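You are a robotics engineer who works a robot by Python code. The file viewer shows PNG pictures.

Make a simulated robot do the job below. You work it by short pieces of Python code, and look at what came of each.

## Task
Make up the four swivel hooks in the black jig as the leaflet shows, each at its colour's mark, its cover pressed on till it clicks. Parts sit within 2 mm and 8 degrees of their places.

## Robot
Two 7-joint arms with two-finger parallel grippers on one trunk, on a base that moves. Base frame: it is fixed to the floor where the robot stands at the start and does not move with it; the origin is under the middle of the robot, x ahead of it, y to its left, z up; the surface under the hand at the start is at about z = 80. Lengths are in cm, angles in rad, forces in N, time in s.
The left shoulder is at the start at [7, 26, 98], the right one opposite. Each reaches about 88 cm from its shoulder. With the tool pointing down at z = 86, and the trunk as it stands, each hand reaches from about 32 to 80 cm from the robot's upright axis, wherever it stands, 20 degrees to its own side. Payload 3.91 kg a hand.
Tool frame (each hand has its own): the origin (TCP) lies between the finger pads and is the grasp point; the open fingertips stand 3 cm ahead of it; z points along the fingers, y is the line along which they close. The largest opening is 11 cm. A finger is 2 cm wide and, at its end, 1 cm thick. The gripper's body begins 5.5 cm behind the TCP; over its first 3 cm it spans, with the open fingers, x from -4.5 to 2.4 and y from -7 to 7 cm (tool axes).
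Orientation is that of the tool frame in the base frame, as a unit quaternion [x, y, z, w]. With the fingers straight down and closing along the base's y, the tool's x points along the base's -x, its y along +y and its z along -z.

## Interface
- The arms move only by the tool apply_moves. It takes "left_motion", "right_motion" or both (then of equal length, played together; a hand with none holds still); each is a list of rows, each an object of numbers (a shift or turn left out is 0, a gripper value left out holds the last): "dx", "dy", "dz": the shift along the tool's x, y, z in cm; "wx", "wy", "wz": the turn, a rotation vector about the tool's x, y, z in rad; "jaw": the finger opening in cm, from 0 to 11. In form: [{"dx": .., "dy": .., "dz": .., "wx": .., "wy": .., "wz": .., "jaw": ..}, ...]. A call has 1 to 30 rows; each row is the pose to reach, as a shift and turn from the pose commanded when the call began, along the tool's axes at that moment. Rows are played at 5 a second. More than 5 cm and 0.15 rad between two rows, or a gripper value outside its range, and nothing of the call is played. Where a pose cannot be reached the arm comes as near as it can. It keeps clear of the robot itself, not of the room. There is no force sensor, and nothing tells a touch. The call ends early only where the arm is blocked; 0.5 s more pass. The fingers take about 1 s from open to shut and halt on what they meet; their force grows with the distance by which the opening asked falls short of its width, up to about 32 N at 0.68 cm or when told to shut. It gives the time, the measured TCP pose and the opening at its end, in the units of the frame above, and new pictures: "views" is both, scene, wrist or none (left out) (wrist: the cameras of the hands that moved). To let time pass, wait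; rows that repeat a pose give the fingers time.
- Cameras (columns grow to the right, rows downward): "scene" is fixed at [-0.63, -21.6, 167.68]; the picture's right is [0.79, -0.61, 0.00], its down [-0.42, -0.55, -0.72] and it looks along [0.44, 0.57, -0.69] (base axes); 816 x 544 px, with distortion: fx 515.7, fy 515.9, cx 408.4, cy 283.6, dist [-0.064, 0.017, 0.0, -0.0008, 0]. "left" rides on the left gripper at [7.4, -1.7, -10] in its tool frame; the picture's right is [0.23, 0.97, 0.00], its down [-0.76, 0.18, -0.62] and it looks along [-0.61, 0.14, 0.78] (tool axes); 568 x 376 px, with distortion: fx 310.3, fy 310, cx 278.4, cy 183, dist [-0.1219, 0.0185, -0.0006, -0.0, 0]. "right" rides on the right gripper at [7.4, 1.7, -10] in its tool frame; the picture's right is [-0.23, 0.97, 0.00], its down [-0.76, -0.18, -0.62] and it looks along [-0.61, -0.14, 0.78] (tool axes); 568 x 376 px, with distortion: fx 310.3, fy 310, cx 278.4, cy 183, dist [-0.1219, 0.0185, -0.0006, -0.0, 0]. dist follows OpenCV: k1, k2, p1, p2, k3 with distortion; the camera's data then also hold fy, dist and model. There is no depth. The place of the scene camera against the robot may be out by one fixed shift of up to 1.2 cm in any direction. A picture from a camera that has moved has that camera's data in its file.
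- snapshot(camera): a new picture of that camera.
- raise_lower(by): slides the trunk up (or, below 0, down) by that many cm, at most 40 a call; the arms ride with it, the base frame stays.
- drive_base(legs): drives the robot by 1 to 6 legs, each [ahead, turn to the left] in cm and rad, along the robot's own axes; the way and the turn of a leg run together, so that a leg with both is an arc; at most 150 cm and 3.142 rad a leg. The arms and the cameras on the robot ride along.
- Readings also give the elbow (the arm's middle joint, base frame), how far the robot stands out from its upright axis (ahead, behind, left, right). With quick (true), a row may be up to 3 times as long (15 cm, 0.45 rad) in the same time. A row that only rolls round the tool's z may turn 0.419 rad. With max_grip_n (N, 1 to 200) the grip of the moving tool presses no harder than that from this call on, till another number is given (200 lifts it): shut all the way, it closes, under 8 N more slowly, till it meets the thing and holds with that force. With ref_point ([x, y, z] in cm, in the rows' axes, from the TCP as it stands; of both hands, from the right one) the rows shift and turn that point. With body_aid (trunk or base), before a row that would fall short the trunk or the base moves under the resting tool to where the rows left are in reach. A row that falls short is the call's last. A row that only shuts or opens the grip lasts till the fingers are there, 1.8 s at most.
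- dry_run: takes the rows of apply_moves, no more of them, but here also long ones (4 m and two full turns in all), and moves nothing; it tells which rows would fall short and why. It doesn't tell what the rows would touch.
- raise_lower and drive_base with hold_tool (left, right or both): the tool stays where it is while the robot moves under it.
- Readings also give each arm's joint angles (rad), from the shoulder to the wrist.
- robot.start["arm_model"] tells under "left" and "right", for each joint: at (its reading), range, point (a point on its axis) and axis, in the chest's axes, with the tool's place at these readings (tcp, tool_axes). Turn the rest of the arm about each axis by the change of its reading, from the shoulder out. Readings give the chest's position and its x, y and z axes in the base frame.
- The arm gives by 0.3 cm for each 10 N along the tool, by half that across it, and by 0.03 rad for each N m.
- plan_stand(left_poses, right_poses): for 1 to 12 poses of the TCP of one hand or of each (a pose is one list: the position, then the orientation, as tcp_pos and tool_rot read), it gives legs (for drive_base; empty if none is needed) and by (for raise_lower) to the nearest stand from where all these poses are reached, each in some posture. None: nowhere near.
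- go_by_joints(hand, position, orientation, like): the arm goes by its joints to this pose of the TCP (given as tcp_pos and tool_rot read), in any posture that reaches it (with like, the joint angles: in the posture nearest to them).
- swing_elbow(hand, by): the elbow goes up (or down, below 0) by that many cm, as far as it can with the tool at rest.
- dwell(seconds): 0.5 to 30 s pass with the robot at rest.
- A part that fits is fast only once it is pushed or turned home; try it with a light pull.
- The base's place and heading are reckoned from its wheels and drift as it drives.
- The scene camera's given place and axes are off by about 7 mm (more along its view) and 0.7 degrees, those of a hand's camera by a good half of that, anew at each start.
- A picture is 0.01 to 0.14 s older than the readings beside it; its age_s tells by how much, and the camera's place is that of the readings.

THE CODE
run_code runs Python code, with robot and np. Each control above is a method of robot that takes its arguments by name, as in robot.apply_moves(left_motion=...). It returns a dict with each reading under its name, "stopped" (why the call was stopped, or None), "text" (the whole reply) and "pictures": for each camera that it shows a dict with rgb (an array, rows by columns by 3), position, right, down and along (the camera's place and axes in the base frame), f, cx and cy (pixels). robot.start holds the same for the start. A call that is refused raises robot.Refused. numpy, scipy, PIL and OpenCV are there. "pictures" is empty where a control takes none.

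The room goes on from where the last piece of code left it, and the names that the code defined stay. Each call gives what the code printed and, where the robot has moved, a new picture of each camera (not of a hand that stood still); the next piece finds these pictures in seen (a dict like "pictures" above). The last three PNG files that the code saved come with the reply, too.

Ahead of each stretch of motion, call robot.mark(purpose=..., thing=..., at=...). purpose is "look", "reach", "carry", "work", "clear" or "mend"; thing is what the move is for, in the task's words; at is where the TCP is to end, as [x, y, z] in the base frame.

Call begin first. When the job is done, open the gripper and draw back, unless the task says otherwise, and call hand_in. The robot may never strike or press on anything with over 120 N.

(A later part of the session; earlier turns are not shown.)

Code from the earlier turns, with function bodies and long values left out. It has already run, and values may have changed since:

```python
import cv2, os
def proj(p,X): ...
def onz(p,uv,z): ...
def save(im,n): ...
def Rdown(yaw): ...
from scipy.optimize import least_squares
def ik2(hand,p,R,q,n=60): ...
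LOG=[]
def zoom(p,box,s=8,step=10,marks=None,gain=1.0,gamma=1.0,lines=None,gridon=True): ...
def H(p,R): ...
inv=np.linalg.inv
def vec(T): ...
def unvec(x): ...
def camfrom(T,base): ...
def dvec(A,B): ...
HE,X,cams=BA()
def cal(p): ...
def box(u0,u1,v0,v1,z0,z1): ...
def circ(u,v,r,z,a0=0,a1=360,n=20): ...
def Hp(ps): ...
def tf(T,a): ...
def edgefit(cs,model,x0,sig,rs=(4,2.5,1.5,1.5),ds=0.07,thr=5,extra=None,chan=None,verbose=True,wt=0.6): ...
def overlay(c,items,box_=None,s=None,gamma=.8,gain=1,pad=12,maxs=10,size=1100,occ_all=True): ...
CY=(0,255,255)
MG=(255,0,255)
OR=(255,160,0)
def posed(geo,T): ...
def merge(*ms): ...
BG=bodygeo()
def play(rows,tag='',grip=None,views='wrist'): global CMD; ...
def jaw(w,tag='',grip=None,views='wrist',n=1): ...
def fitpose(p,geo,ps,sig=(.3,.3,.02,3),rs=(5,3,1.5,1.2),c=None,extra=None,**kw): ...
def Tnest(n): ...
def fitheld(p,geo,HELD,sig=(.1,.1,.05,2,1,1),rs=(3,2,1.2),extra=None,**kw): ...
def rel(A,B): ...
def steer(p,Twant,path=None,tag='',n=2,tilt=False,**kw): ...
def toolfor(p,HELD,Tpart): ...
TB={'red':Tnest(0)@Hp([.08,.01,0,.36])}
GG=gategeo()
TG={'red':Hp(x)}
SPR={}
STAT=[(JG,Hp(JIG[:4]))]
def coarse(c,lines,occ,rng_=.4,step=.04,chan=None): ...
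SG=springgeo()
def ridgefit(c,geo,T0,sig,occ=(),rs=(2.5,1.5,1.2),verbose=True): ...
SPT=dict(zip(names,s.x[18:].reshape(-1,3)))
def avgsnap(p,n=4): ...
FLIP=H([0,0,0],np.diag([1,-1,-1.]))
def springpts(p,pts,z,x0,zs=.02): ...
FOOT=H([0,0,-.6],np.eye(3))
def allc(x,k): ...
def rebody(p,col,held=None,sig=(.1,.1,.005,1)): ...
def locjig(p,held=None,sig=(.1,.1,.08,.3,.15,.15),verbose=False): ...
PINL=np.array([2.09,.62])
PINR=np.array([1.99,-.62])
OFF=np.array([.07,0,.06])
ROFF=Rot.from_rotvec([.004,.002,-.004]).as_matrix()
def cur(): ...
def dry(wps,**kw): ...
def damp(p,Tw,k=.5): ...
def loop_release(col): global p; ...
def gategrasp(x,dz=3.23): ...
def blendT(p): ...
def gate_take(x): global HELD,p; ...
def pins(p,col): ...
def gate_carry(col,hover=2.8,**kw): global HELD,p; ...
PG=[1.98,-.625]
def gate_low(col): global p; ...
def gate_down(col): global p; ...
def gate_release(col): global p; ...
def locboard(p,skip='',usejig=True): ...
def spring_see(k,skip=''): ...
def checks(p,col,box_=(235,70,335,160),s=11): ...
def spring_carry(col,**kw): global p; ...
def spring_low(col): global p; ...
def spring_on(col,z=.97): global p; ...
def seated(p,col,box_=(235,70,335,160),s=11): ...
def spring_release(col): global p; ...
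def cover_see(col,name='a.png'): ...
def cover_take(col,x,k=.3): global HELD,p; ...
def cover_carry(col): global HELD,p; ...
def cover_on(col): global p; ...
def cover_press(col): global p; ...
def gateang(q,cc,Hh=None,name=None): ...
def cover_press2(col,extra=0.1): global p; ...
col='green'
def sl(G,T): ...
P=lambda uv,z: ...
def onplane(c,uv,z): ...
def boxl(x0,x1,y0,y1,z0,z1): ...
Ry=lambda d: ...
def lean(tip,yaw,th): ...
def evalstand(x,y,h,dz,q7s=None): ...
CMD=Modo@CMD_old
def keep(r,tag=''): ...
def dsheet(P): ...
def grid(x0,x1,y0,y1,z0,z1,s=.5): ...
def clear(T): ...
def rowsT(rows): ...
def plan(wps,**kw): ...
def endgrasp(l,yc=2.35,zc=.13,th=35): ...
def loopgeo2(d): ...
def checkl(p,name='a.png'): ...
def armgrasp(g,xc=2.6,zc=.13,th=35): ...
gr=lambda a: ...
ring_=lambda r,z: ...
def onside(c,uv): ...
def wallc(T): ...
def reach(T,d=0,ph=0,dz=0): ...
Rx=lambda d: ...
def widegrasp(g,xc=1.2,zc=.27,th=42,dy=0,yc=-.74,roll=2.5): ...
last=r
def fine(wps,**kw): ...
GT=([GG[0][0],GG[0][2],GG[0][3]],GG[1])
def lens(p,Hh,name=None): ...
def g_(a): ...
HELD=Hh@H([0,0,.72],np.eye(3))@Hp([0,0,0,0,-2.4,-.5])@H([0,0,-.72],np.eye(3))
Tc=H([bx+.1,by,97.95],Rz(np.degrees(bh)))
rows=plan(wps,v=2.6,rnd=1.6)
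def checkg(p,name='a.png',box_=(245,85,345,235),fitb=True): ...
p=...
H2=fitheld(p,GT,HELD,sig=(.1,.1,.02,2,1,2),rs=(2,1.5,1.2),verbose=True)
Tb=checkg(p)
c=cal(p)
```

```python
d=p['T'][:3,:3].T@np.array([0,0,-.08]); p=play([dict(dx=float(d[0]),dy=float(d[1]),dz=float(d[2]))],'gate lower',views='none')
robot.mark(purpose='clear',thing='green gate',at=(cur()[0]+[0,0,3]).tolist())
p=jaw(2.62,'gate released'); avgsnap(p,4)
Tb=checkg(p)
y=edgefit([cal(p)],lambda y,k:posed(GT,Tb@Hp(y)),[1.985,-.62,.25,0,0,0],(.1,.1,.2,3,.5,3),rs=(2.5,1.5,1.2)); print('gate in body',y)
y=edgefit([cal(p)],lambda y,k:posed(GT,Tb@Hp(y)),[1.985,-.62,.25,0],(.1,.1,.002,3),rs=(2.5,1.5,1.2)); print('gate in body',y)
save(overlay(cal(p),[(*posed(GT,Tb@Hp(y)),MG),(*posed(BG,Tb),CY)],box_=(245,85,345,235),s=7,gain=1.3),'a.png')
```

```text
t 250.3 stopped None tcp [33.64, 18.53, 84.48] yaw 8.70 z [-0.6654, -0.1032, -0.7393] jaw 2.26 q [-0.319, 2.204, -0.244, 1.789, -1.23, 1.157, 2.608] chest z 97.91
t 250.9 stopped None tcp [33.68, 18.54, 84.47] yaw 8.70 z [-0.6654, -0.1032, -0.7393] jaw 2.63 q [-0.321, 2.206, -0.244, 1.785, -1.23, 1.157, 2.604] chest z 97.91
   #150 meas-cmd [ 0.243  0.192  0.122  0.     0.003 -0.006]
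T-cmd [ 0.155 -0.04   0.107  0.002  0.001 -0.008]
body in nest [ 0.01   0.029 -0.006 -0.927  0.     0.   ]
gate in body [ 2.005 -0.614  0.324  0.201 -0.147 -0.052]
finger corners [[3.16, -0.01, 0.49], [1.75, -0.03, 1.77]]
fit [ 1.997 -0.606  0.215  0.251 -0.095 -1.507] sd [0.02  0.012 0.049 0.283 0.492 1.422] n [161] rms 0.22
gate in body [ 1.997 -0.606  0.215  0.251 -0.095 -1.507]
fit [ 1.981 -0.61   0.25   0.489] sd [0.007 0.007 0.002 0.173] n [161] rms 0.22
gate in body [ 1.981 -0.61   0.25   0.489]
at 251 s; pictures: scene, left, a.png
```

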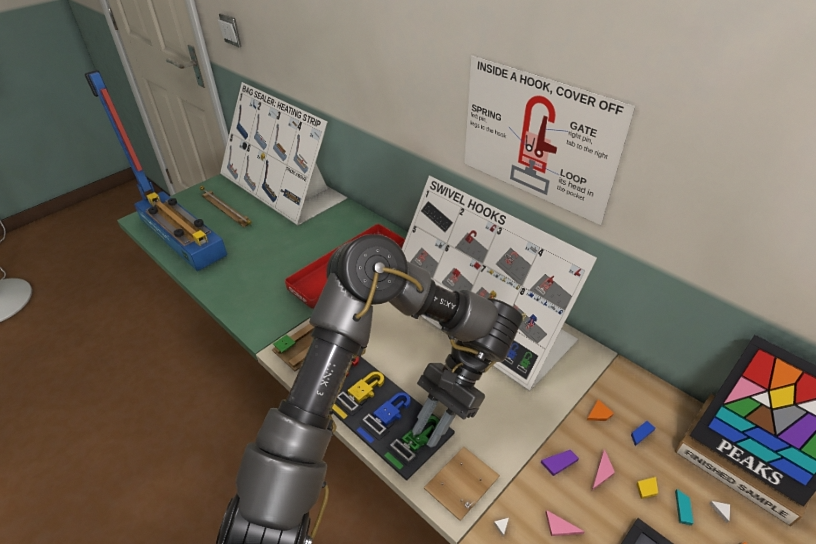

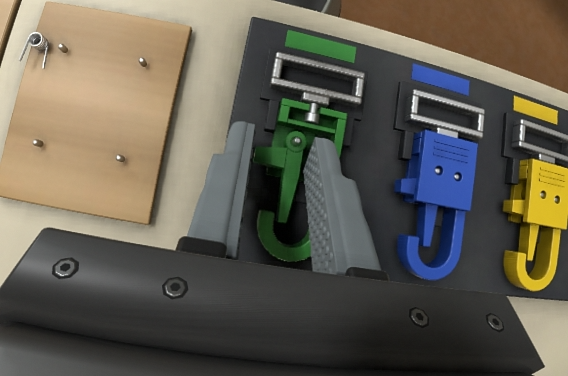

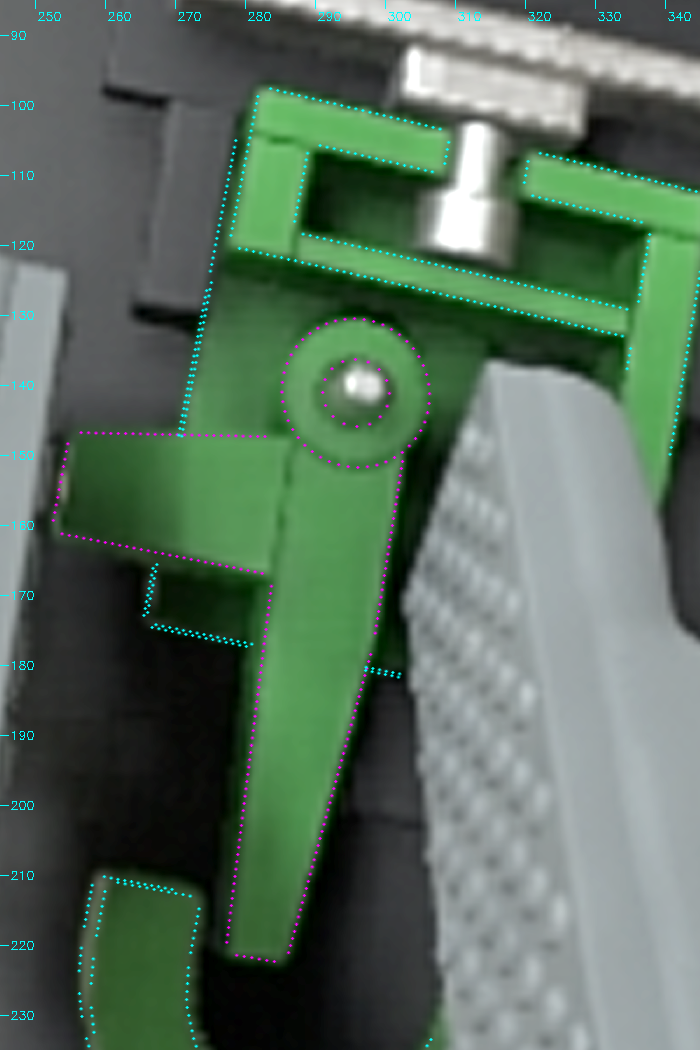

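```python
TB[col]=Tb.copy(); TG[col]=Tb@Hp(y); k='3'
def springgrasp3(Ts,xc=.55,z0=81.11,roll=6):
    R=Rdown(rel(np.eye(4),Ts)[3]-22.5-180)@Rx(roll); tip=np.r_[Ts[:2,3],z0]-R[:,0]*xc+R[:,2]*.14; tip[2]=z0
    return H(tip-R[:,2]*2.95,R)
Tw=springgrasp3(Hp(SPR[k])); print(Tw, 'peg top in tool',tf(inv(Tw),[*SPT['p2'][:2],81.2]),'spring',rel(FLIP,inv(Tw)@Hp(SPR[k])))
p0_,R0_=cur()
wps=[(p0_+[0,0,2.8],R0_),(np.array([33.5,13.5,88.5]),Rdown(-60)@Ry(18)),(np.array([32,8,88.3]),Rdown(-130)@Ry(5)),(Tw[:3,3]+[0,0,3.2],Tw[:3,:3]),(Tw[:3,3]+[0,0,.8],Tw[:3,:3])]
rows=plan(wps,v=3,w=.145,rnd=1.2,jaw=1.5,jfrac=(.3,1))
print([np.round(tf(T_,[0,0,2.95]).ravel(),1).tolist() for T_ in rowsT(rows)])
q=np.array(last['left_joint angles'])
for T_ in rowsT(rows)[::3]+rowsT(rows)[-1:]:
    Tl=inv(Tc)@T_; q,e,m,el=ik2('left',Tl[:3,3],Tl[:3,:3],q); print(q,round(e,2),round(m,2))
```

```text
[[ 0.974 -0.225  0.024 29.905]
 [-0.226 -0.969  0.102  3.891]
 [ 0.    -0.105 -0.995 84.044]
 [ 0.     0.     0.     1.   ]] peg top in tool [[ 0.099 -1.251  2.991]] spring [ 0.55   0.011 -2.704 22.389 -5.546  2.293]
28 rows; least clearance {'housing': 17.9, 'upper': 17.0, 'cam': 23.4, 'wrist': 12.3, 'fing': 19.4} end {'housing': 25.7, 'upper': 26.6, 'cam': 23.4, 'wrist': 29.4, 'fing': 25.3}
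left hand would fall short: row 25, 26, 27, 28 (row 25: joint 5, 7 at its end (1 is at the shoulder); short by 0.4 cm and 3.142 rad; another posture of the arm reaches the last pose; with body_aid the robot looks for a place from which the rows are in reach)
[[31.6, 18.0, 83.9], [31.7, 17.8, 85.1], [31.8, 17.5, 85.1], [31.9, 17.1, 85.2], [32.0, 16.7, 85.3], [32.2, 16.3, 85.3], [32.4, 15.9, 85.4], [32.6, 15.4, 85.5], [32.8, 14.9, 85.6], [33.0, 14.4, 85.7], [33.0, 13.8, 85.7], [32.9, 13.1, 85.6], [32.8, 12.4, 85.6], [32.7, 11.7, 85.5], [32.7, 11.0, 85.5], [32.5, 10.3, 85.5], [32.4, 9.6, 85.4], [32.3, 8.8, 85.4], [32.1, 8.1, 85.3], [31.8, 7.6, 85.2], [31.5, 7.1, 85.1], [31.3, 6.6, 84.9], [31.0, 6.0, 84.8], [30.7, 5.5, 84.7], [30.4, 5.0, 84.5], [30.1, 4.5, 84.4], [30.0, 4.2, 83.1], [30.0, 4.2, 81.9]]
[-0.319  2.261 -0.282  1.783 -1.19   1.203  2.602] 0.0 0.28
[-0.326  2.361 -0.195  1.874 -1.187  1.087  2.384] 0.0 0.2
[-0.291  2.39  -0.061  2.008 -1.205  0.887  2.199] 0.0 0.18
[-0.232  2.389  0.061  2.164 -1.213  0.681  2.033] 0.0 0.18
[-0.208  2.369  0.143  2.252 -1.197  0.587  1.749] 0.0 0.2
[-0.18   2.337  0.203  2.322 -1.167  0.514  1.435] 0.0 0.19
[-0.151  2.296  0.24   2.367 -1.125  0.464  1.09 ] 0.0 0.15
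[-0.226  2.304  0.327  2.373 -1.126  0.475  0.724] 0.0 0.14
[-0.305  2.32   0.417  2.378 -1.13   0.483  0.361] 0.0 0.14
[-0.412  2.318  0.458  2.4   -1.111  0.407  0.193] 0.0 0.11
[-0.412  2.318  0.458  2.4   -1.111  0.407  0.193] 0.0 0.11
at 251 s; pictures: scene
```

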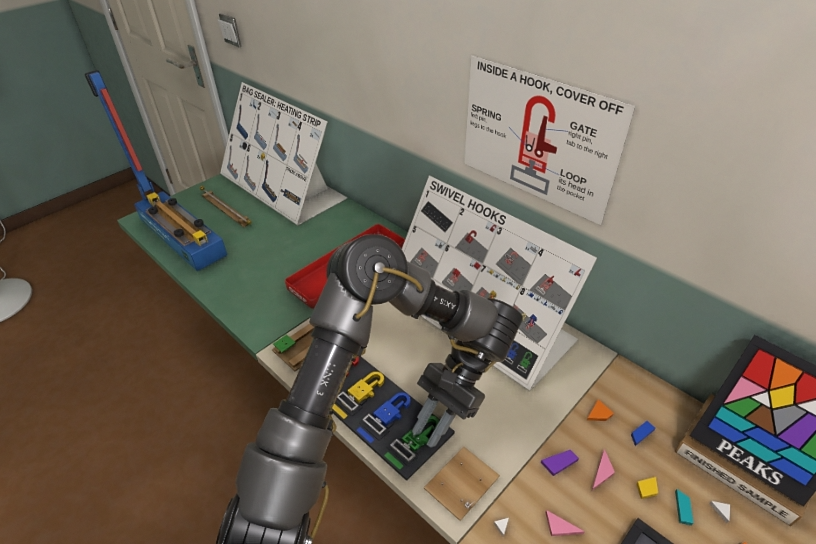

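```python
def unwrap(rows):
    prev=np.zeros(3)
    for r_ in rows:
        v=np.array([r_['wx'],r_['wy'],r_['wz']]); n=np.linalg.norm(v)
        if n>2:
            v2=v-2*np.pi*v/n
            if np.linalg.norm(v2-prev)<np.linalg.norm(v-prev): v=v2
        r_['wx'],r_['wy'],r_['wz']=map(float,v); prev=v
    return rows
rows=unwrap(rows); V=np.array([[r_['wx'],r_['wy'],r_['wz']] for r_ in rows]); print(np.linalg.norm(np.diff(V,axis=0),axis=1).round(3))
print(robot.dry_run(left_motion=rows)['text'])
```

```text
[0.093 0.143 0.143 0.143 0.143 0.143 0.143 0.143 0.143 0.142 0.144 0.144 0.144 0.145 0.145 0.145 0.145 0.145 0.153 0.154 0.156 0.157 0.159 0.161 0.164 0.098 0.   ]
every row is in reach
at 251 s; pictures: scene
```

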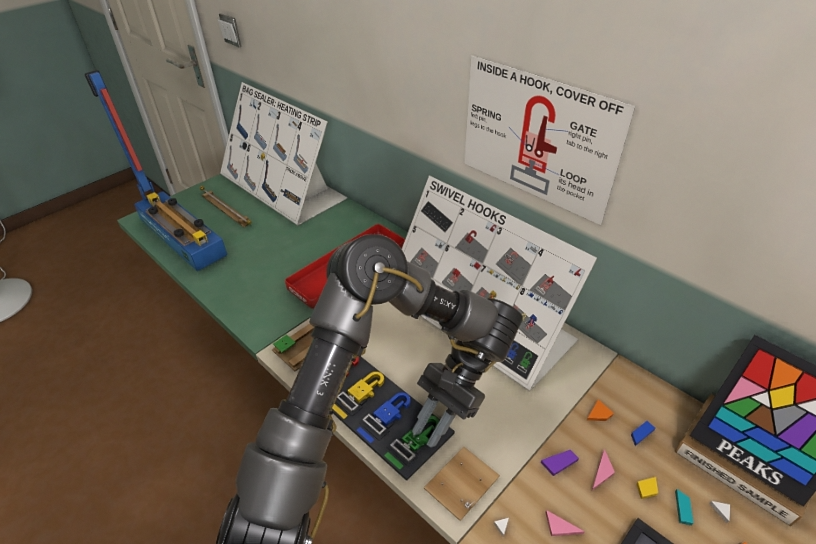

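```python
robot.mark(purpose='reach',thing='spring',at=Tw[:3,3].tolist())
try:
    p=play(rows,'over last spring')
except robot.Refused as e:
    print('refused',e)
    Ts_=rowsT(rows); play(rows[:14],'turning',views='none')
    rr=[]
    for T_,r0 in zip(Ts_[14:],rows[14:]):
        d=vec(inv(CMD)@H(T_[:3,3]-OFF,ROFF.T@T_[:3,:3])); rr.append(dict(zip(('dx','dy','dz','wx','wy','wz'),map(float,d)),jaw=1.5))
    p=play(rr,'over last spring')
avgsnap(p,3); Ts=spring_see(k)
```

```text
t 256.9 stopped None tcp [29.78, 4.08, 85.04] yaw 167.00 z [0.0232, 0.0979, -0.9949] jaw 1.46 q [-0.367, 2.365, 0.379, 2.412, -1.031, 0.407, 0.202] chest z 97.89
   #151 meas-cmd [ 0.035  0.179  0.256  0.     0.002 -0.003]
board fix [ 0.124  0.024 -0.149] 4 rms 0.45 T-cmd [ 0.168  0.005  0.284  0.001  0.002 -0.002]
ridge [ 0.002  0.044 -0.     0.44 ] n 83 rms 0.18
in tool [ 0.439 -0.071 -3.724 22.743 -5.344  2.286]
at 257 s; pictures: scene, left, a.png
```

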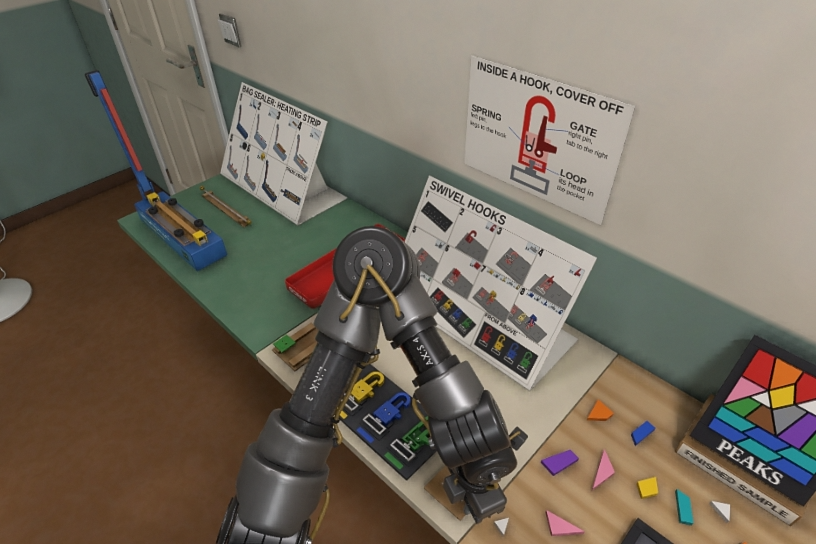

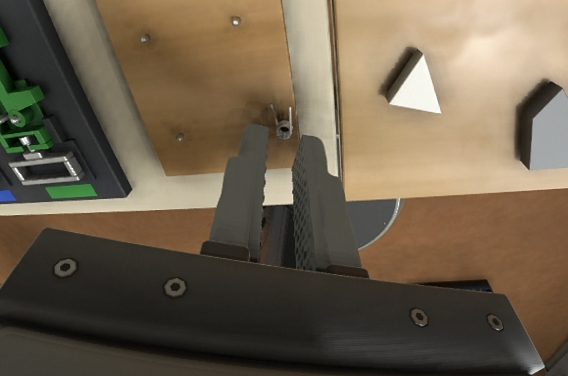

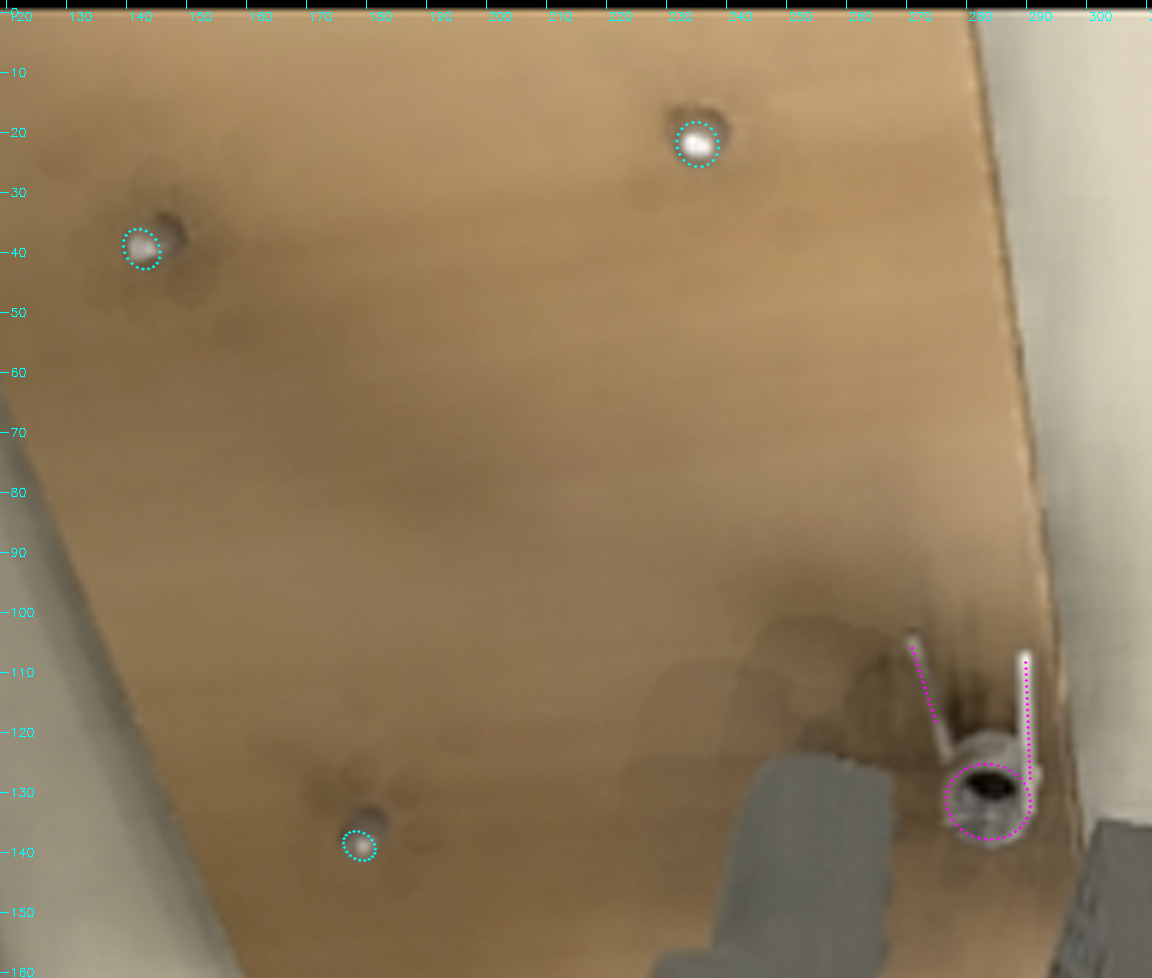

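```python
p=steer(p,damp(p,springgrasp3(Ts,z0=81.19),.25),path=[(1,.3),(1,.7),(1,.95),(1,1)],tag='at last spring'); avgsnap(p,3)
Ts=spring_see(k); T=p['T']
print('peg top in tool',tf(inv(T),[*SPT['p2'][:2],81.2]),'tip centre z',tf(T,[0,0,2.95]))
Tj=locjig(dict(p)); print('by jig T-cmd',dvec(Tj,CMD))
```

```text
t 258.1 stopped None tcp [29.82, 3.92, 84.23] yaw 167.11 z [0.0231, 0.0979, -0.9949] jaw 1.46 q [-0.391, 2.361, 0.377, 2.419, -1.023, 0.377, 0.211] chest z 97.89
   #152 meas-cmd [ 0.151 -0.015  0.391  0.     0.002 -0.007]
board fix [ 0.087  0.029 -0.157] 4 rms 0.37 T-cmd [ 0.177 -0.069  0.345  0.001  0.002 -0.006]
ridge [-0.002  0.034 -0.     0.447] n 83 rms 0.20
in tool [ 0.496  0.06  -2.85  22.607 -5.353  2.289]
peg top in tool [[ 0.065 -1.273  3.13 ]] tip centre z [[30.005  4.147 81.25 ]]
by jig T-cmd [ 0.282 -0.155  0.412 -0.002  0.001 -0.006]
at 258 s; pictures: scene, left, a.png
```

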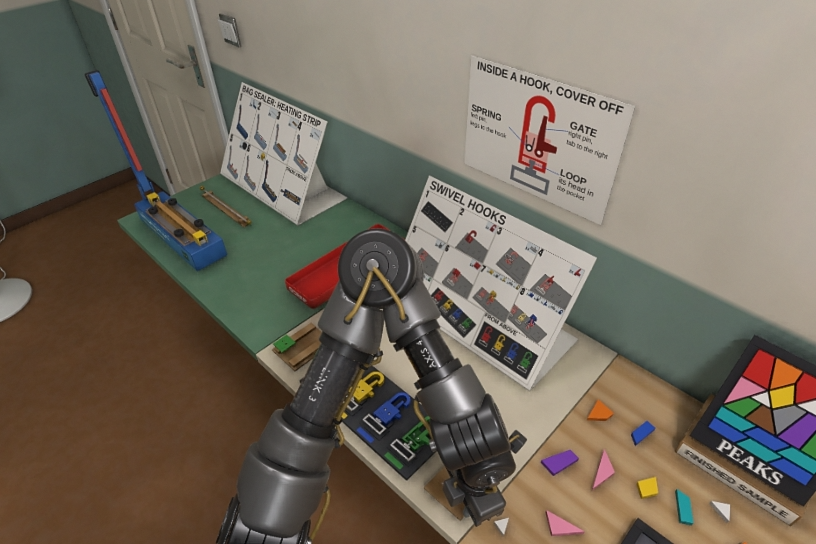

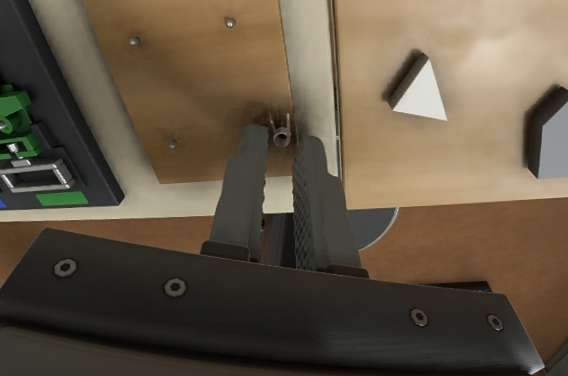

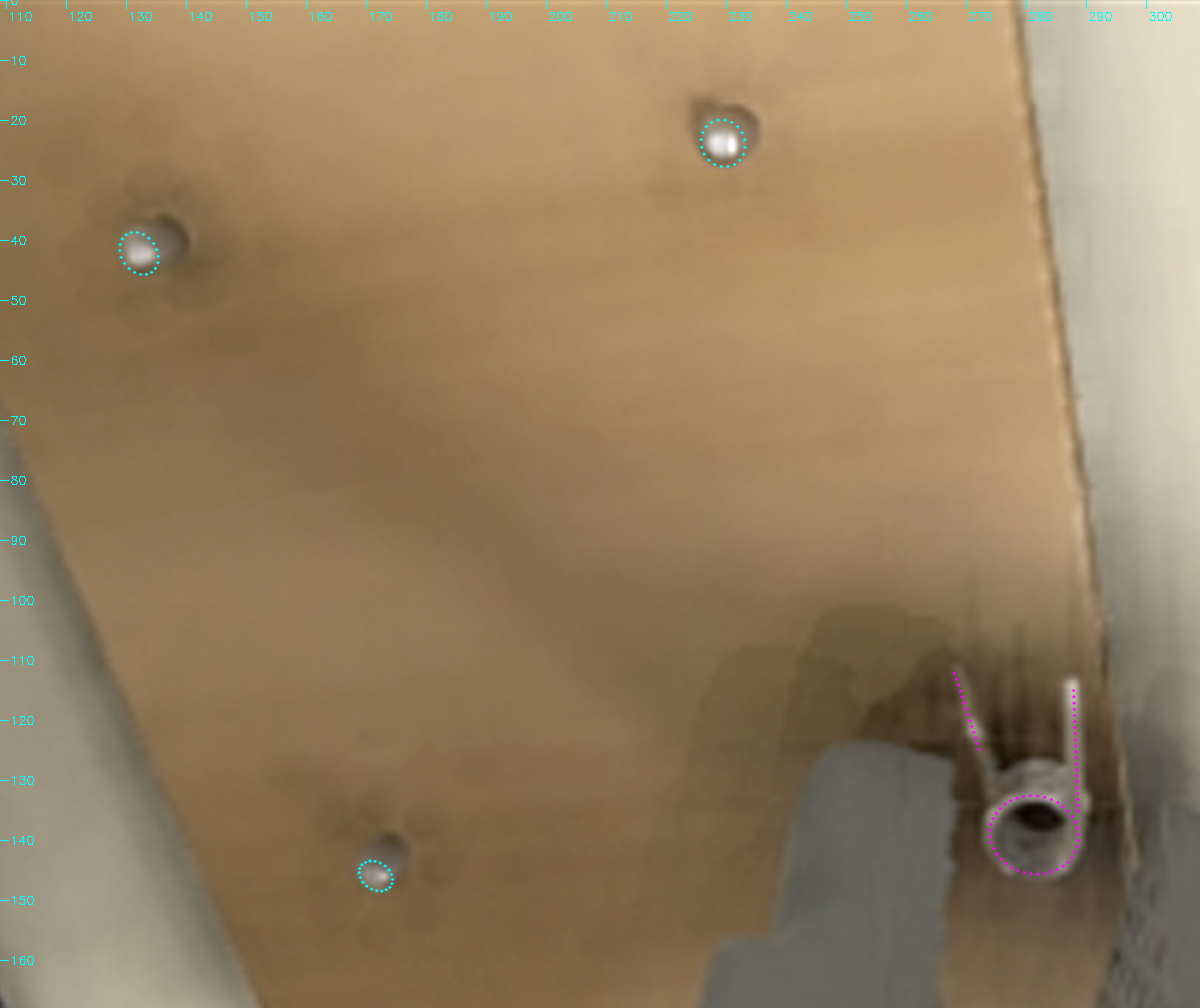

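```python
Pprev=p; Tprev=p['T'].copy()
p=steer(p,springgrasp3(Ts,z0=81.11),path=[(1,1)],tag='at last spring 2'); avgsnap(p,3)
p['T']=None; del p['T']
Ts=spring_see(k); T=p['T']
print('peg top in tool',tf(inv(T),[*SPT['p2'][:2],81.2]),'tip centre z',tf(T,[0,0,2.95]))
# relative motion from the pictures alone
def relmotion(a,b,T0,pts3):
    ga=cv2.cvtColor(a['rgb'],cv2.COLOR_RGB2GRAY); gb=cv2.cvtColor(b['rgb'],cv2.COLOR_RGB2GRAY); ca=camfrom(T0@HE,a)
    u0=proj(ca,pts3).astype(np.float32); u1,ok,_=cv2.calcOpticalFlowPyrLK(ga,gb,u0[:,None],None,winSize=(15,15),maxLevel=1); u1=u1[:,0]
    s=least_squares(lambda x:np.r_[((proj(camfrom(T0@unvec(x)@HE,b),pts3)-u1)/.1).ravel(),x[3:]/.002],np.zeros(6),loss='soft_l1'); return s.x,np.round(u1-u0,2)
c=cal(Pprev); extra=np.vstack([onz(c,np.array([[124,205],[161,183.]]),80.9),onz(c,np.array([[427,54],[447,121],[398,110],[538,178.]]),80.7),onz(c,np.array([[85,195.]]),81.14)])
print(relmotion(Pprev,p,Tprev,np.vstack([[SPT['p1'],SPT['p3'],SPT['p4']],extra])),'commanded',vec(inv(Pprev['cmd'])@p['cmd']))
```

```text
t 258.7 stopped None tcp [29.88, 3.93, 84.03] yaw 167.58 z [0.0223, 0.094, -0.9953] jaw 1.46 q [-0.394, 2.36, 0.375, 2.419, -1.021, 0.372, 0.22] chest z 97.89
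   #153 meas-cmd [ 0.248 -0.068  0.331 -0.004  0.002 -0.002]
board fix [ 0.079  0.008 -0.163] 4 rms 0.54 T-cmd [ 0.213 -0.067  0.33  -0.003  0.002 -0.002]
ridge [-0.011  0.064 -0.    -0.234] n 84 rms 0.23
in tool [ 0.492  0.044 -2.691 21.471 -5.193  2.153]
peg top in tool [[ 0.09  -1.236  2.964]] tip centre z [[30.002  4.202 81.093]]
(array([-0.013, -0.023,  0.171,  0.001, -0.001, -0.009]), array([[-0.38,  0.96],
       [ 0.01, -0.62],
       [ 1.2 ,  0.19],
       [-1.72,  0.49],
       [-1.06,  0.66],
       [ 2.91,  2.46],
       [ 2.26,  3.09],
       [ 2.06,  2.67],
       [ 1.47,  3.67],
       [-2.28,  0.05]], dtype=float32)) commanded [-0.05  -0.039  0.145  0.    -0.    -0.004]
at 259 s; pictures: scene, a.png
```

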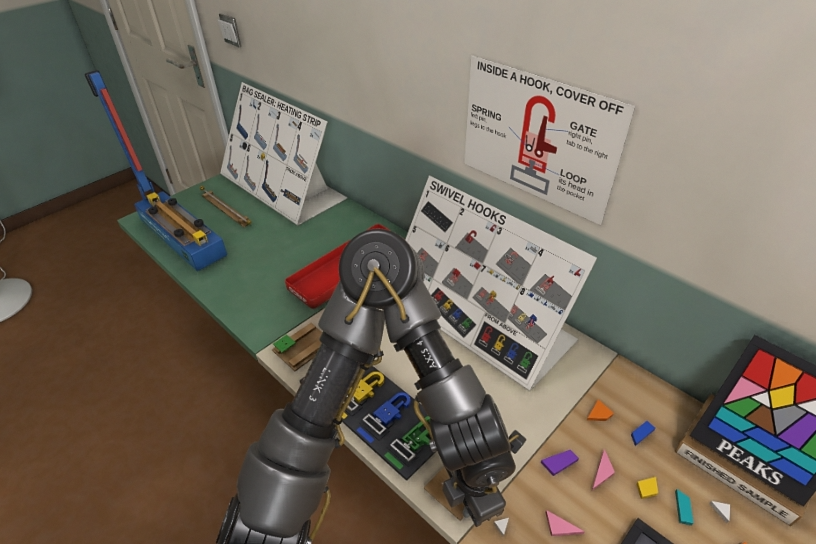

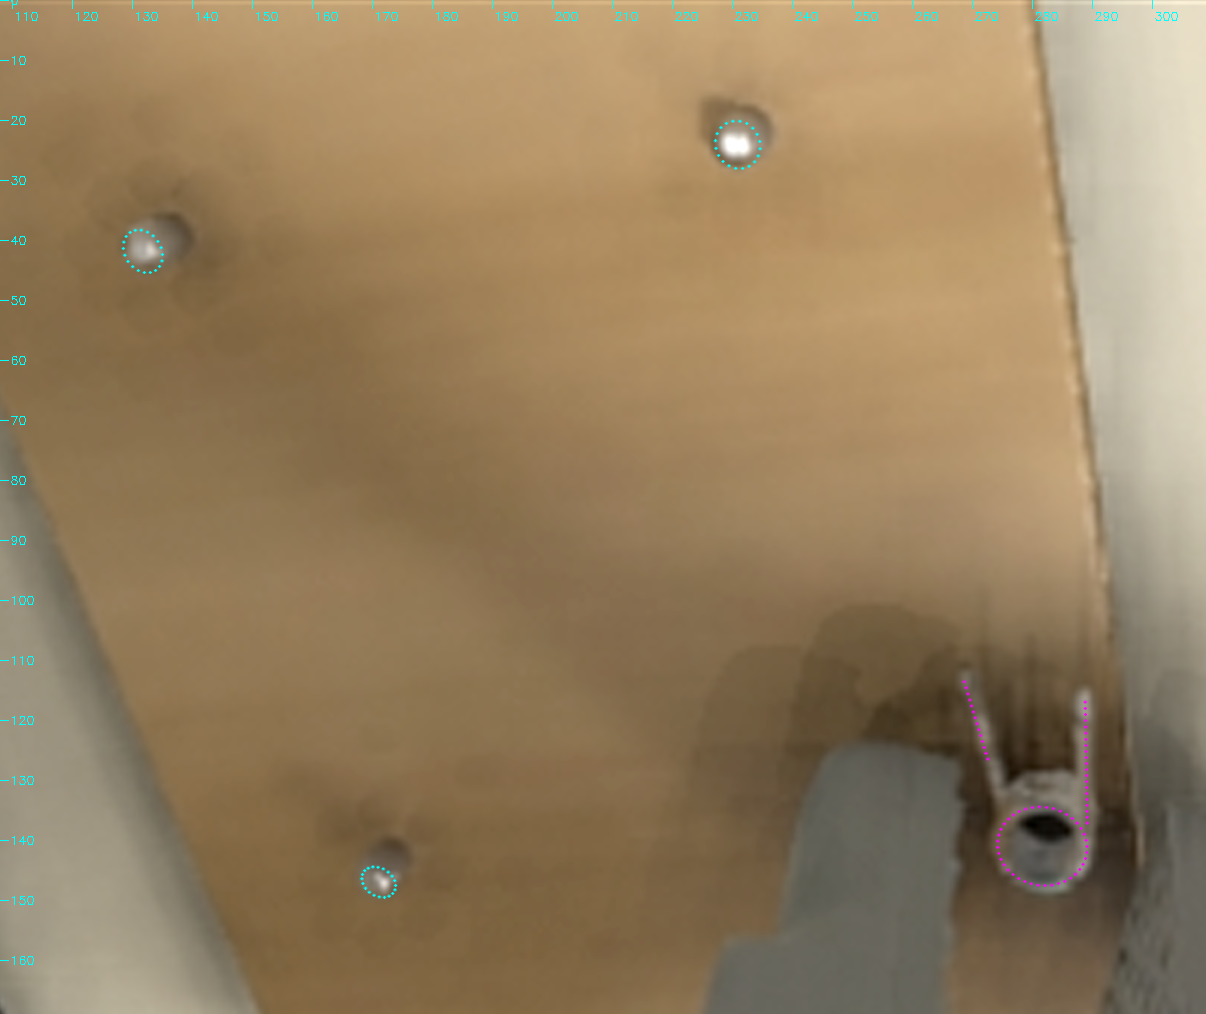

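```python
e=dict(dx=-.07,dy=-.02)
p=play([e,dict(e,jaw=0.)],'grip last spring',grip=7); avgsnap(p,4)
T=locboard(p,k); c=cal(p); Ts=ridgefit(c,SG,Hp(SPR[k]),[.08,.08,.002,2]); print('in tool',rel(FLIP,inv(T)@Ts))
a=overlay(c,[(*posed(SG,Ts),MG)],box_=(262,100,305,155),s=11,gain=1.3)
save(np.hstack([a,zoom(p,(262,100,305,155),11,gain=1.6),zoom(LOG[102],(262,100,305,155),11,gain=1.5)]),'b.png')
```

```text
t 260.2 stopped None tcp [29.81, 4.08, 83.93] yaw 167.58 z [0.0223, 0.094, -0.9953] jaw 0.76 q [-0.391, 2.358, 0.374, 2.421, -1.023, 0.372, 0.216] chest z 97.89
   #154 meas-cmd [ 0.242  0.048  0.23  -0.004  0.002 -0.002]
board fix [ 0.132 -0.016 -0.179] 3 rms 0.41 T-cmd [ 0.268 -0.011  0.308 -0.004  0.002 -0.002]
ridge [-0.013  0.154  0.    -0.15 ] n 69 rms 0.20
in tool [ 0.486  0.044 -2.67  21.554 -5.151  2.148]
at 260 s; pictures: scene, left, b.png
```

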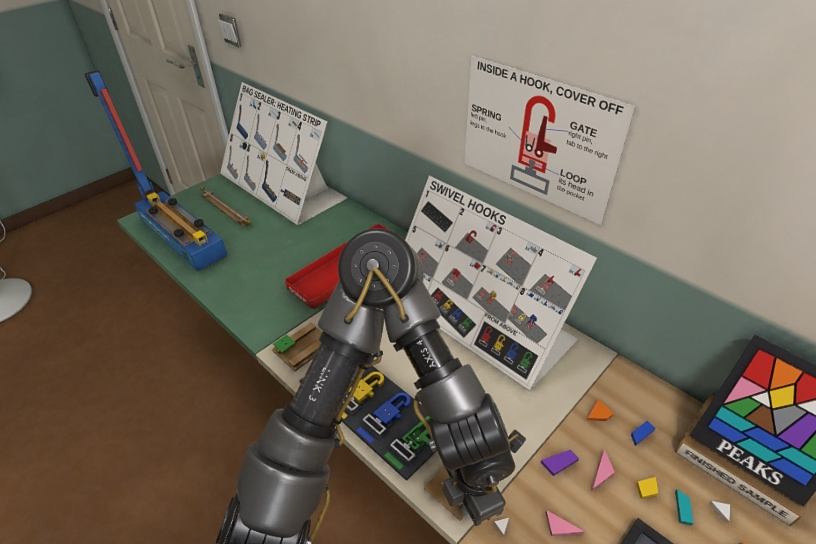

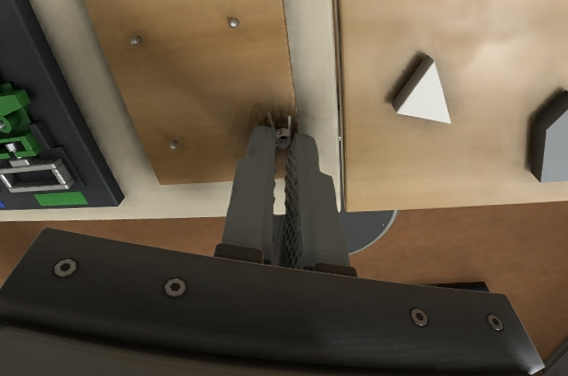

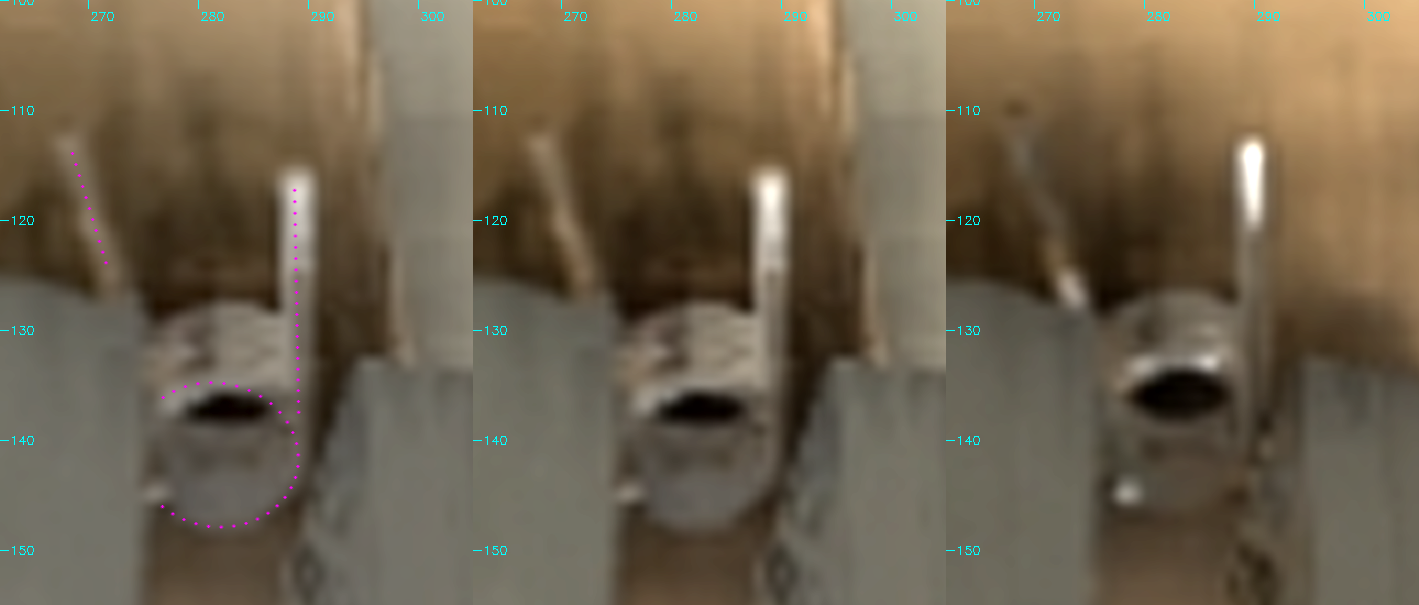

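```python
Hs=springpts(p,dict(rt=(289.0,116.2),lt=(268.0,112.6),tb=148.3,tf=135.8,bb=138.6,bf=127.4,cx=282.6),2.68,(.5,0,22))
HELD=FLIP@Hp([.50,.02,-2.68,22.0,0,0]); del SPR[k]
Tsp=TB[col]@Hp([*PINL,1.9,0]); Tt=Tsp@inv(HELD); p0_,R0_=cur()
dry([(p0_+[0,0,3.6],R0_),(Tt[:3,3]+[0,0,2.3],Tt[:3,:3]),(Tt[:3,3]+[0,0,-.4],Tt[:3,:3])])
r=spring_carry(col)
save(np.hstack([zoom(p,(262,100,305,155),12,gain=1.5),zoom(LOG[103],(262,100,305,155),12,gain=1.3)]),'b.png')
```

```text
spring in tool: x 0.498 y 0.005 z 2.684 yaw 22.3 roll -1.6 pitch -6.3 res [ 0.5  0.  -0.7 -0.2 -0.3  0.2  0.5 -0.3  0.1]
8 every row is in reach
t 262.5 stopped None tcp [30.65, 19.96, 86.97] yaw 165.86 z [-0.005, -0.0074, -1.0] jaw 0.76 q [0.433, 2.217, -0.377, 2.393, -1.199, 0.482, -0.398] chest z 97.71
   #155 meas-cmd [ 0.219 -0.034  0.213 -0.003  0.007 -0.005]
body in nest [ 0.064  0.042 -0.007 -0.896  0.     0.   ]
spring foot in body [ 2.18   0.522  2.477 -0.006 -0.353  0.275] T-cmd [ 0.236 -0.04   0.137 -0.003  0.006 -0.004]
at 262 s; pictures: scene, left, a.png, b.png
```

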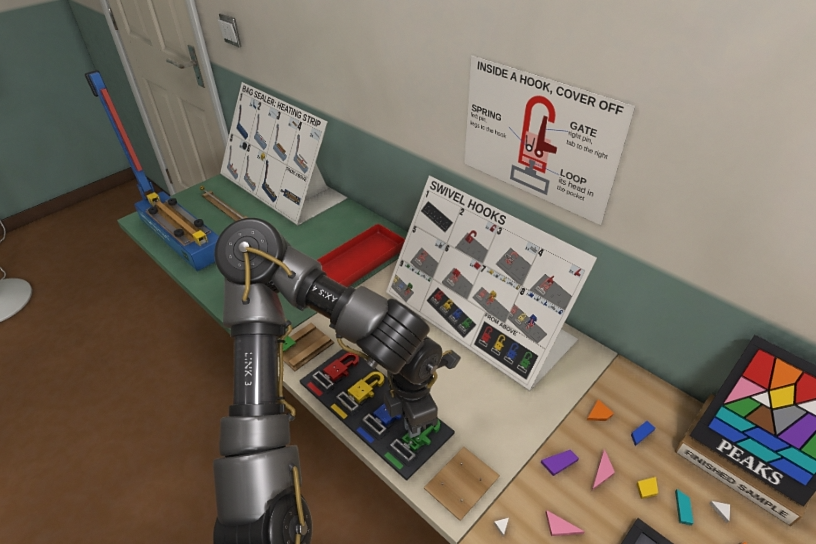

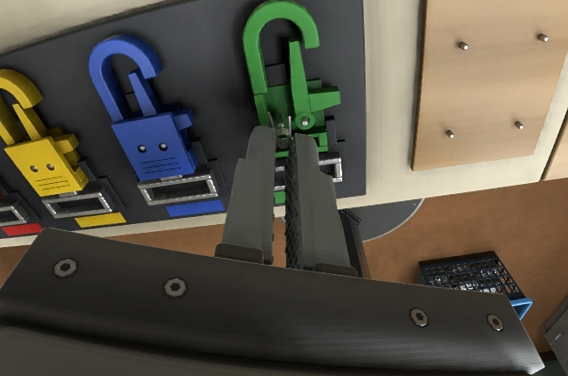

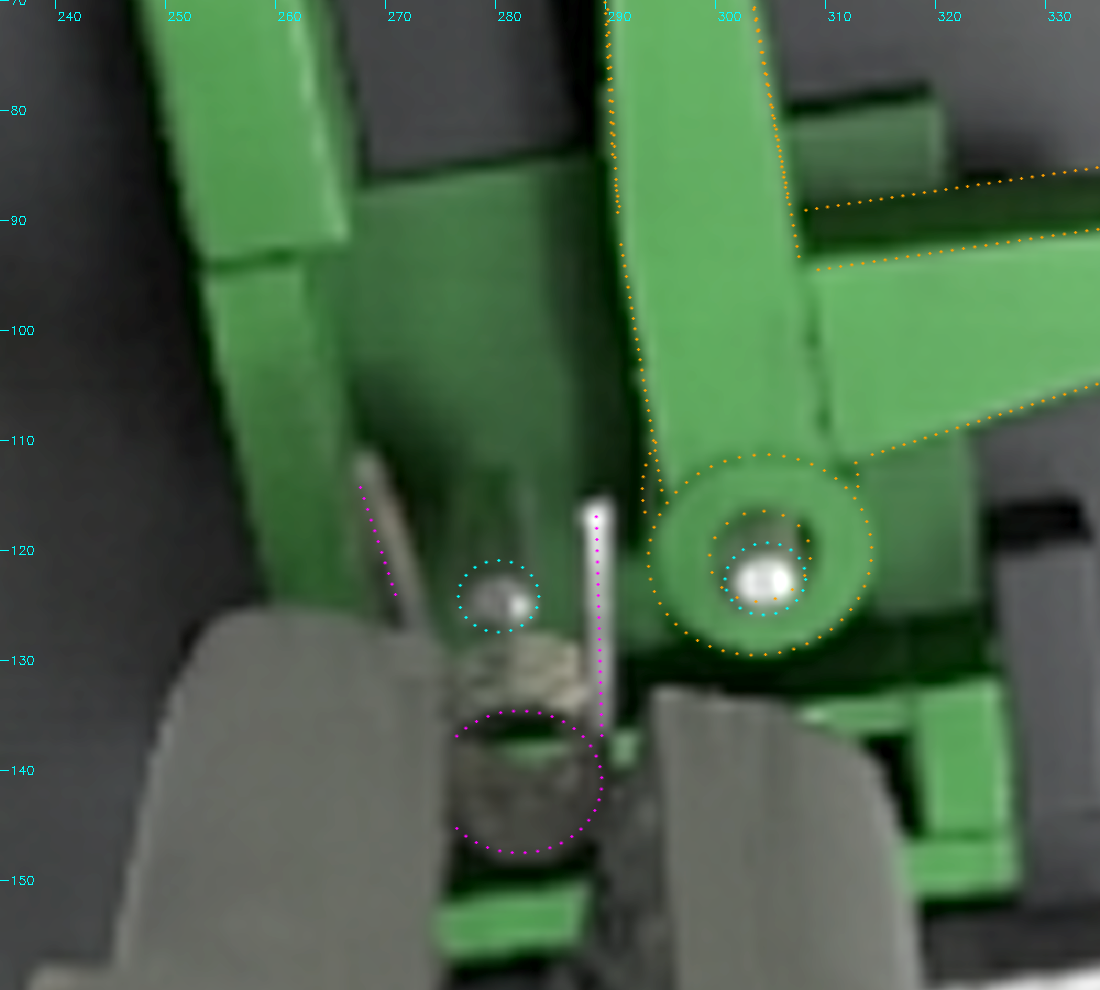

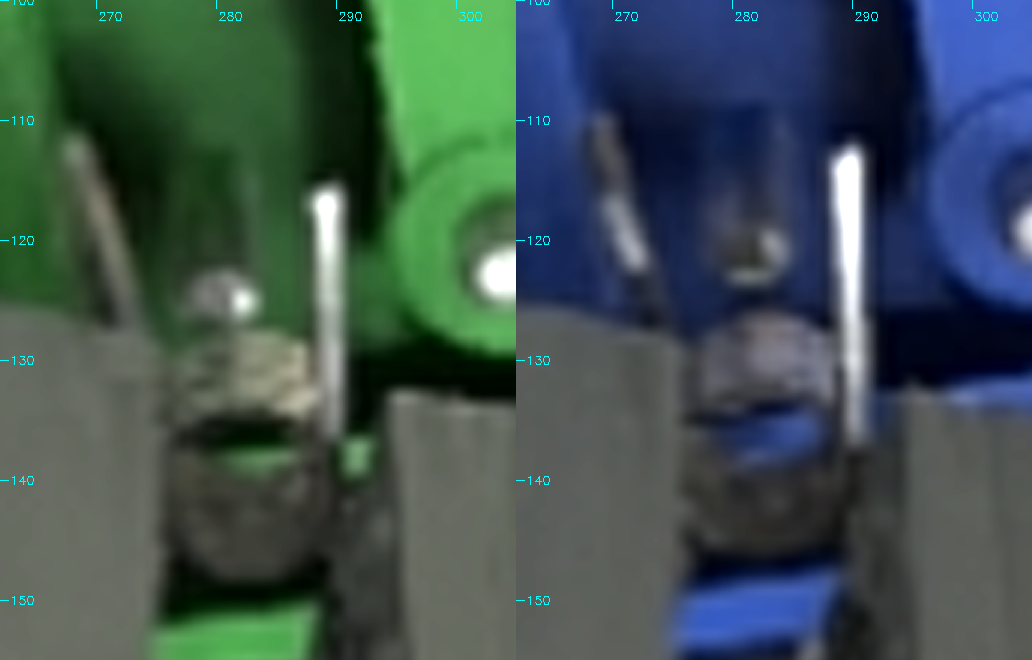

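```python
Hs=springpts(p,dict(rt=(289.2,116.4),lt=(268.3,112.2),tb=148.5,tf=135.2,bb=139.2,bf=127.4,cx=282.8),2.68,(.5,0,22))
print((Hs@FOOT)[:3,3]); ft=(Hs@FOOT)[:3,3]
HELD=FLIP@Hp([ft[0],-ft[1],-2.68,22.0,0,0]); print((HELD@FOOT)[:3,3])
CMD[:3,3]+=[.12,0,.08]   # the command's book-keeping after the base turn
p['cmd']=CMD.copy()
r=spring_low(col)
```

```text
spring in tool: x 0.496 y 0.004 z 2.684 yaw 21.8 roll -2.1 pitch -5.1 res [ 0.6 -0.4 -0.6 -0.  -0.4  0.7  0.2 -0.1 -0. ]
[0.554 0.005 3.281]
[0.554 0.005 3.28 ]
t 263.5 stopped None tcp [30.46, 20.27, 85.92] yaw 165.07 z [-0.001, -0.0079, -1.0] jaw 0.76 q [0.443, 2.197, -0.405, 2.409, -1.197, 0.452, -0.405] chest z 97.7
   #156 meas-cmd [ 0.026  0.163  0.11  -0.004  0.003 -0.002]
body in nest [ 0.09   0.076 -0.007 -0.957  0.     0.   ]
spring foot in body [ 1.794  0.647  1.56  -0.953 -0.763  0.054] T-cmd [-0.204  0.021  0.164 -0.009  0.001 -0.004]
at 264 s; pictures: scene, left, a.png
```

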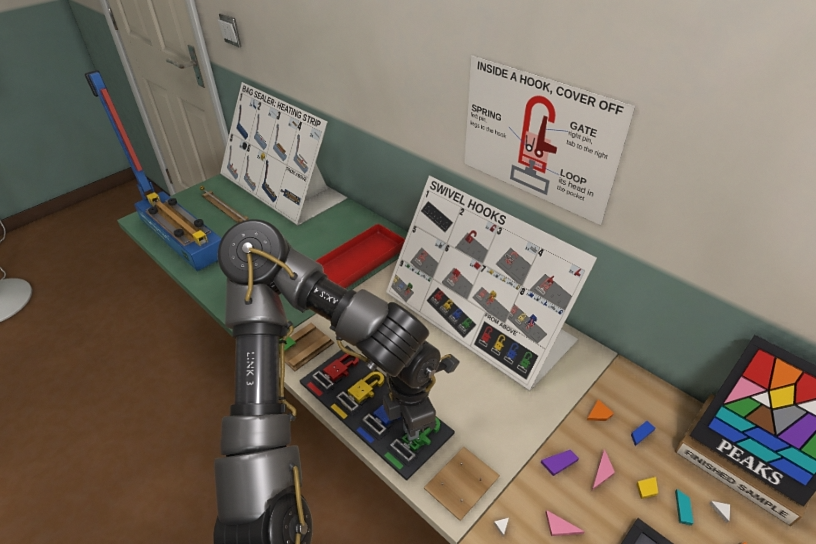

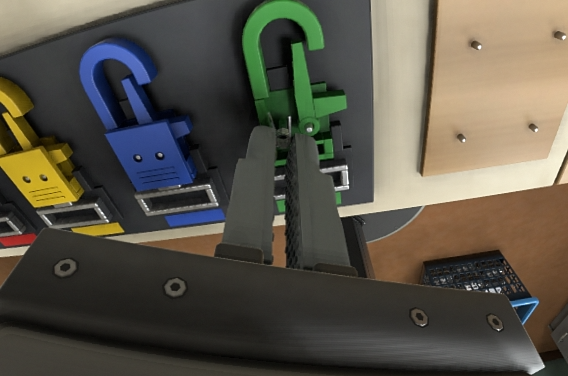

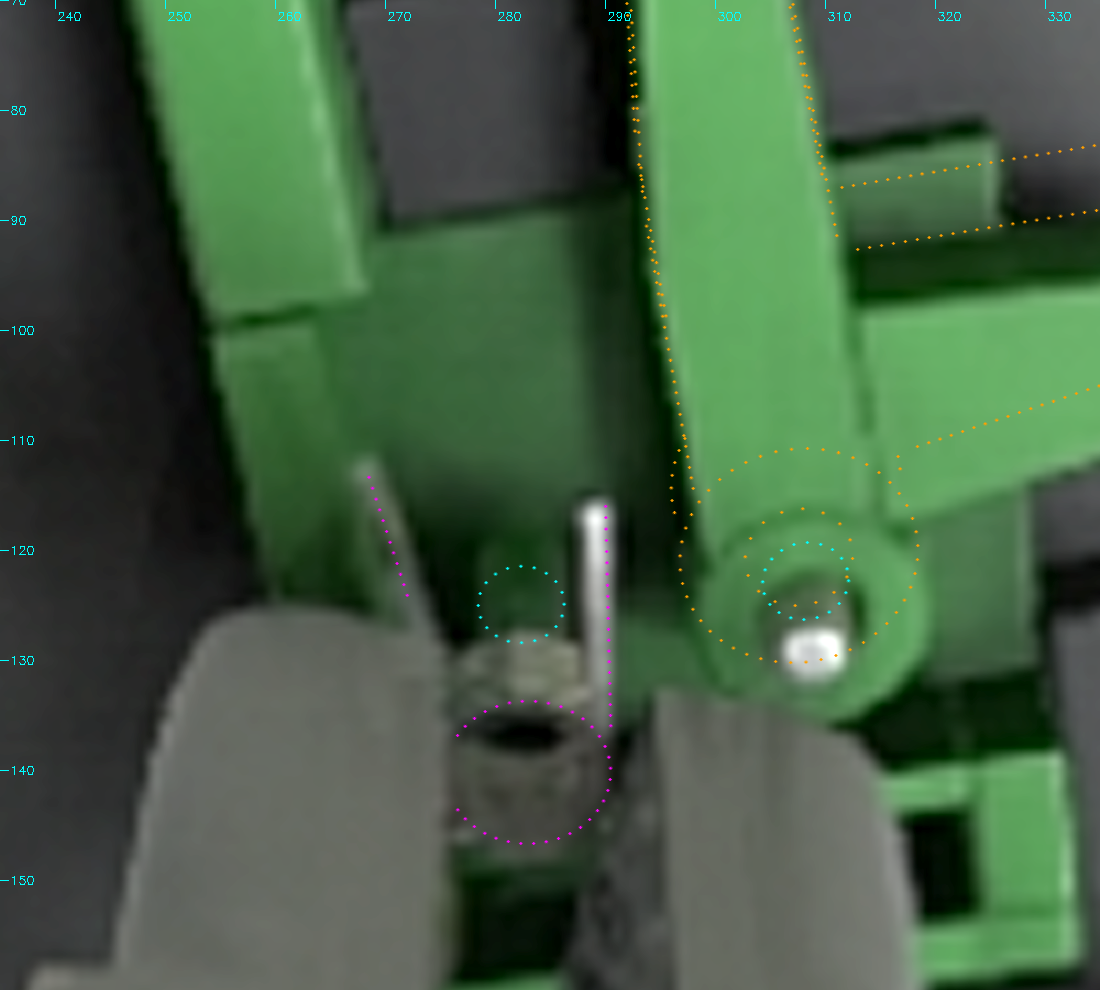

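```python
Tb0=Tnest(3)@Hp([.064,.042,-.007,-.896]); D=Tb0@inv(TB[col]); TB[col]=Tb0; TG[col]=D@TG[col]
def reloc(p,prev,held=None,bodies=True,sig=(.1,.1,.08,.3,.15,.15)):
    """locate, starting from the previous located pose and the commanded step"""
    T0=prev['T']@inv(prev['cmd'])@p['cmd']
    st=STAT+[(([np.zeros((2,3))+[[0,0,-5],[0.01,0,-5]]],BG[1]+[box(-2.4,0,-2.4,2.4,0,1),box(0,6,-2.6,1.7,0,1.3)]),TB[n]) for n in TB]
    c=camfrom(T0@HE,p); C=H(T0[:3,3],np.eye(3)); Dm=lambda x:C@Hp(x)@inv(C); ex=[] if held is None else [(held[0][1],T0@held[1])]
    x0=np.zeros(6); L,oc=merge(*[posed(g_,T_) for g_,T_ in st]); x0[:2]=coarse(c,L,oc+ex,rng_=.16)
    x=edgefit([c],lambda x,k:merge(*[posed(g_,Dm(x)@T_) for g_,T_ in st]),x0,sig,rs=(2.5,2,1.5,1.2),extra=lambda k:ex,ds=.1,verbose=True)
    p['T']=inv(Dm(x))@T0; return p['T']
def checks2(p,prev,col,box_=(235,70,335,160),s=11):
    T=reloc(p,prev); rebody(p,col,sig=(.03,.03,.003,.3)); c=cal(p); r=rel(TB[col],T@HELD@FOOT); print('spring foot in body',r,'T-cmd',dvec(T,CMD))
    pin=[tf(TB[col],circ(*q,.19,1.22)) for q in(PINL,PINR)]
    save(overlay(c,[(pin,[],CY),(*posed(SG,T@HELD),MG),(*posed(GG,TG[col]),OR)],box_=box_,s=s,gain=1.2),'a.png'); return r
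r=checks2(p,LOG[155],col)
```

```text
fit [ 0.078 -0.03  -0.008 -0.064 -0.033  0.059] sd [0.011 0.011 0.017 0.046 0.064 0.112] n [570] rms 0.20
body in nest [ 0.041  0.048 -0.008 -1.051  0.     0.   ]
spring foot in body [ 2.061  0.639  1.459 -0.782 -0.328  0.212] T-cmd [ 0.032 -0.013  0.065 -0.002  0.005 -0.002]
at 264 s; pictures: a.png
```

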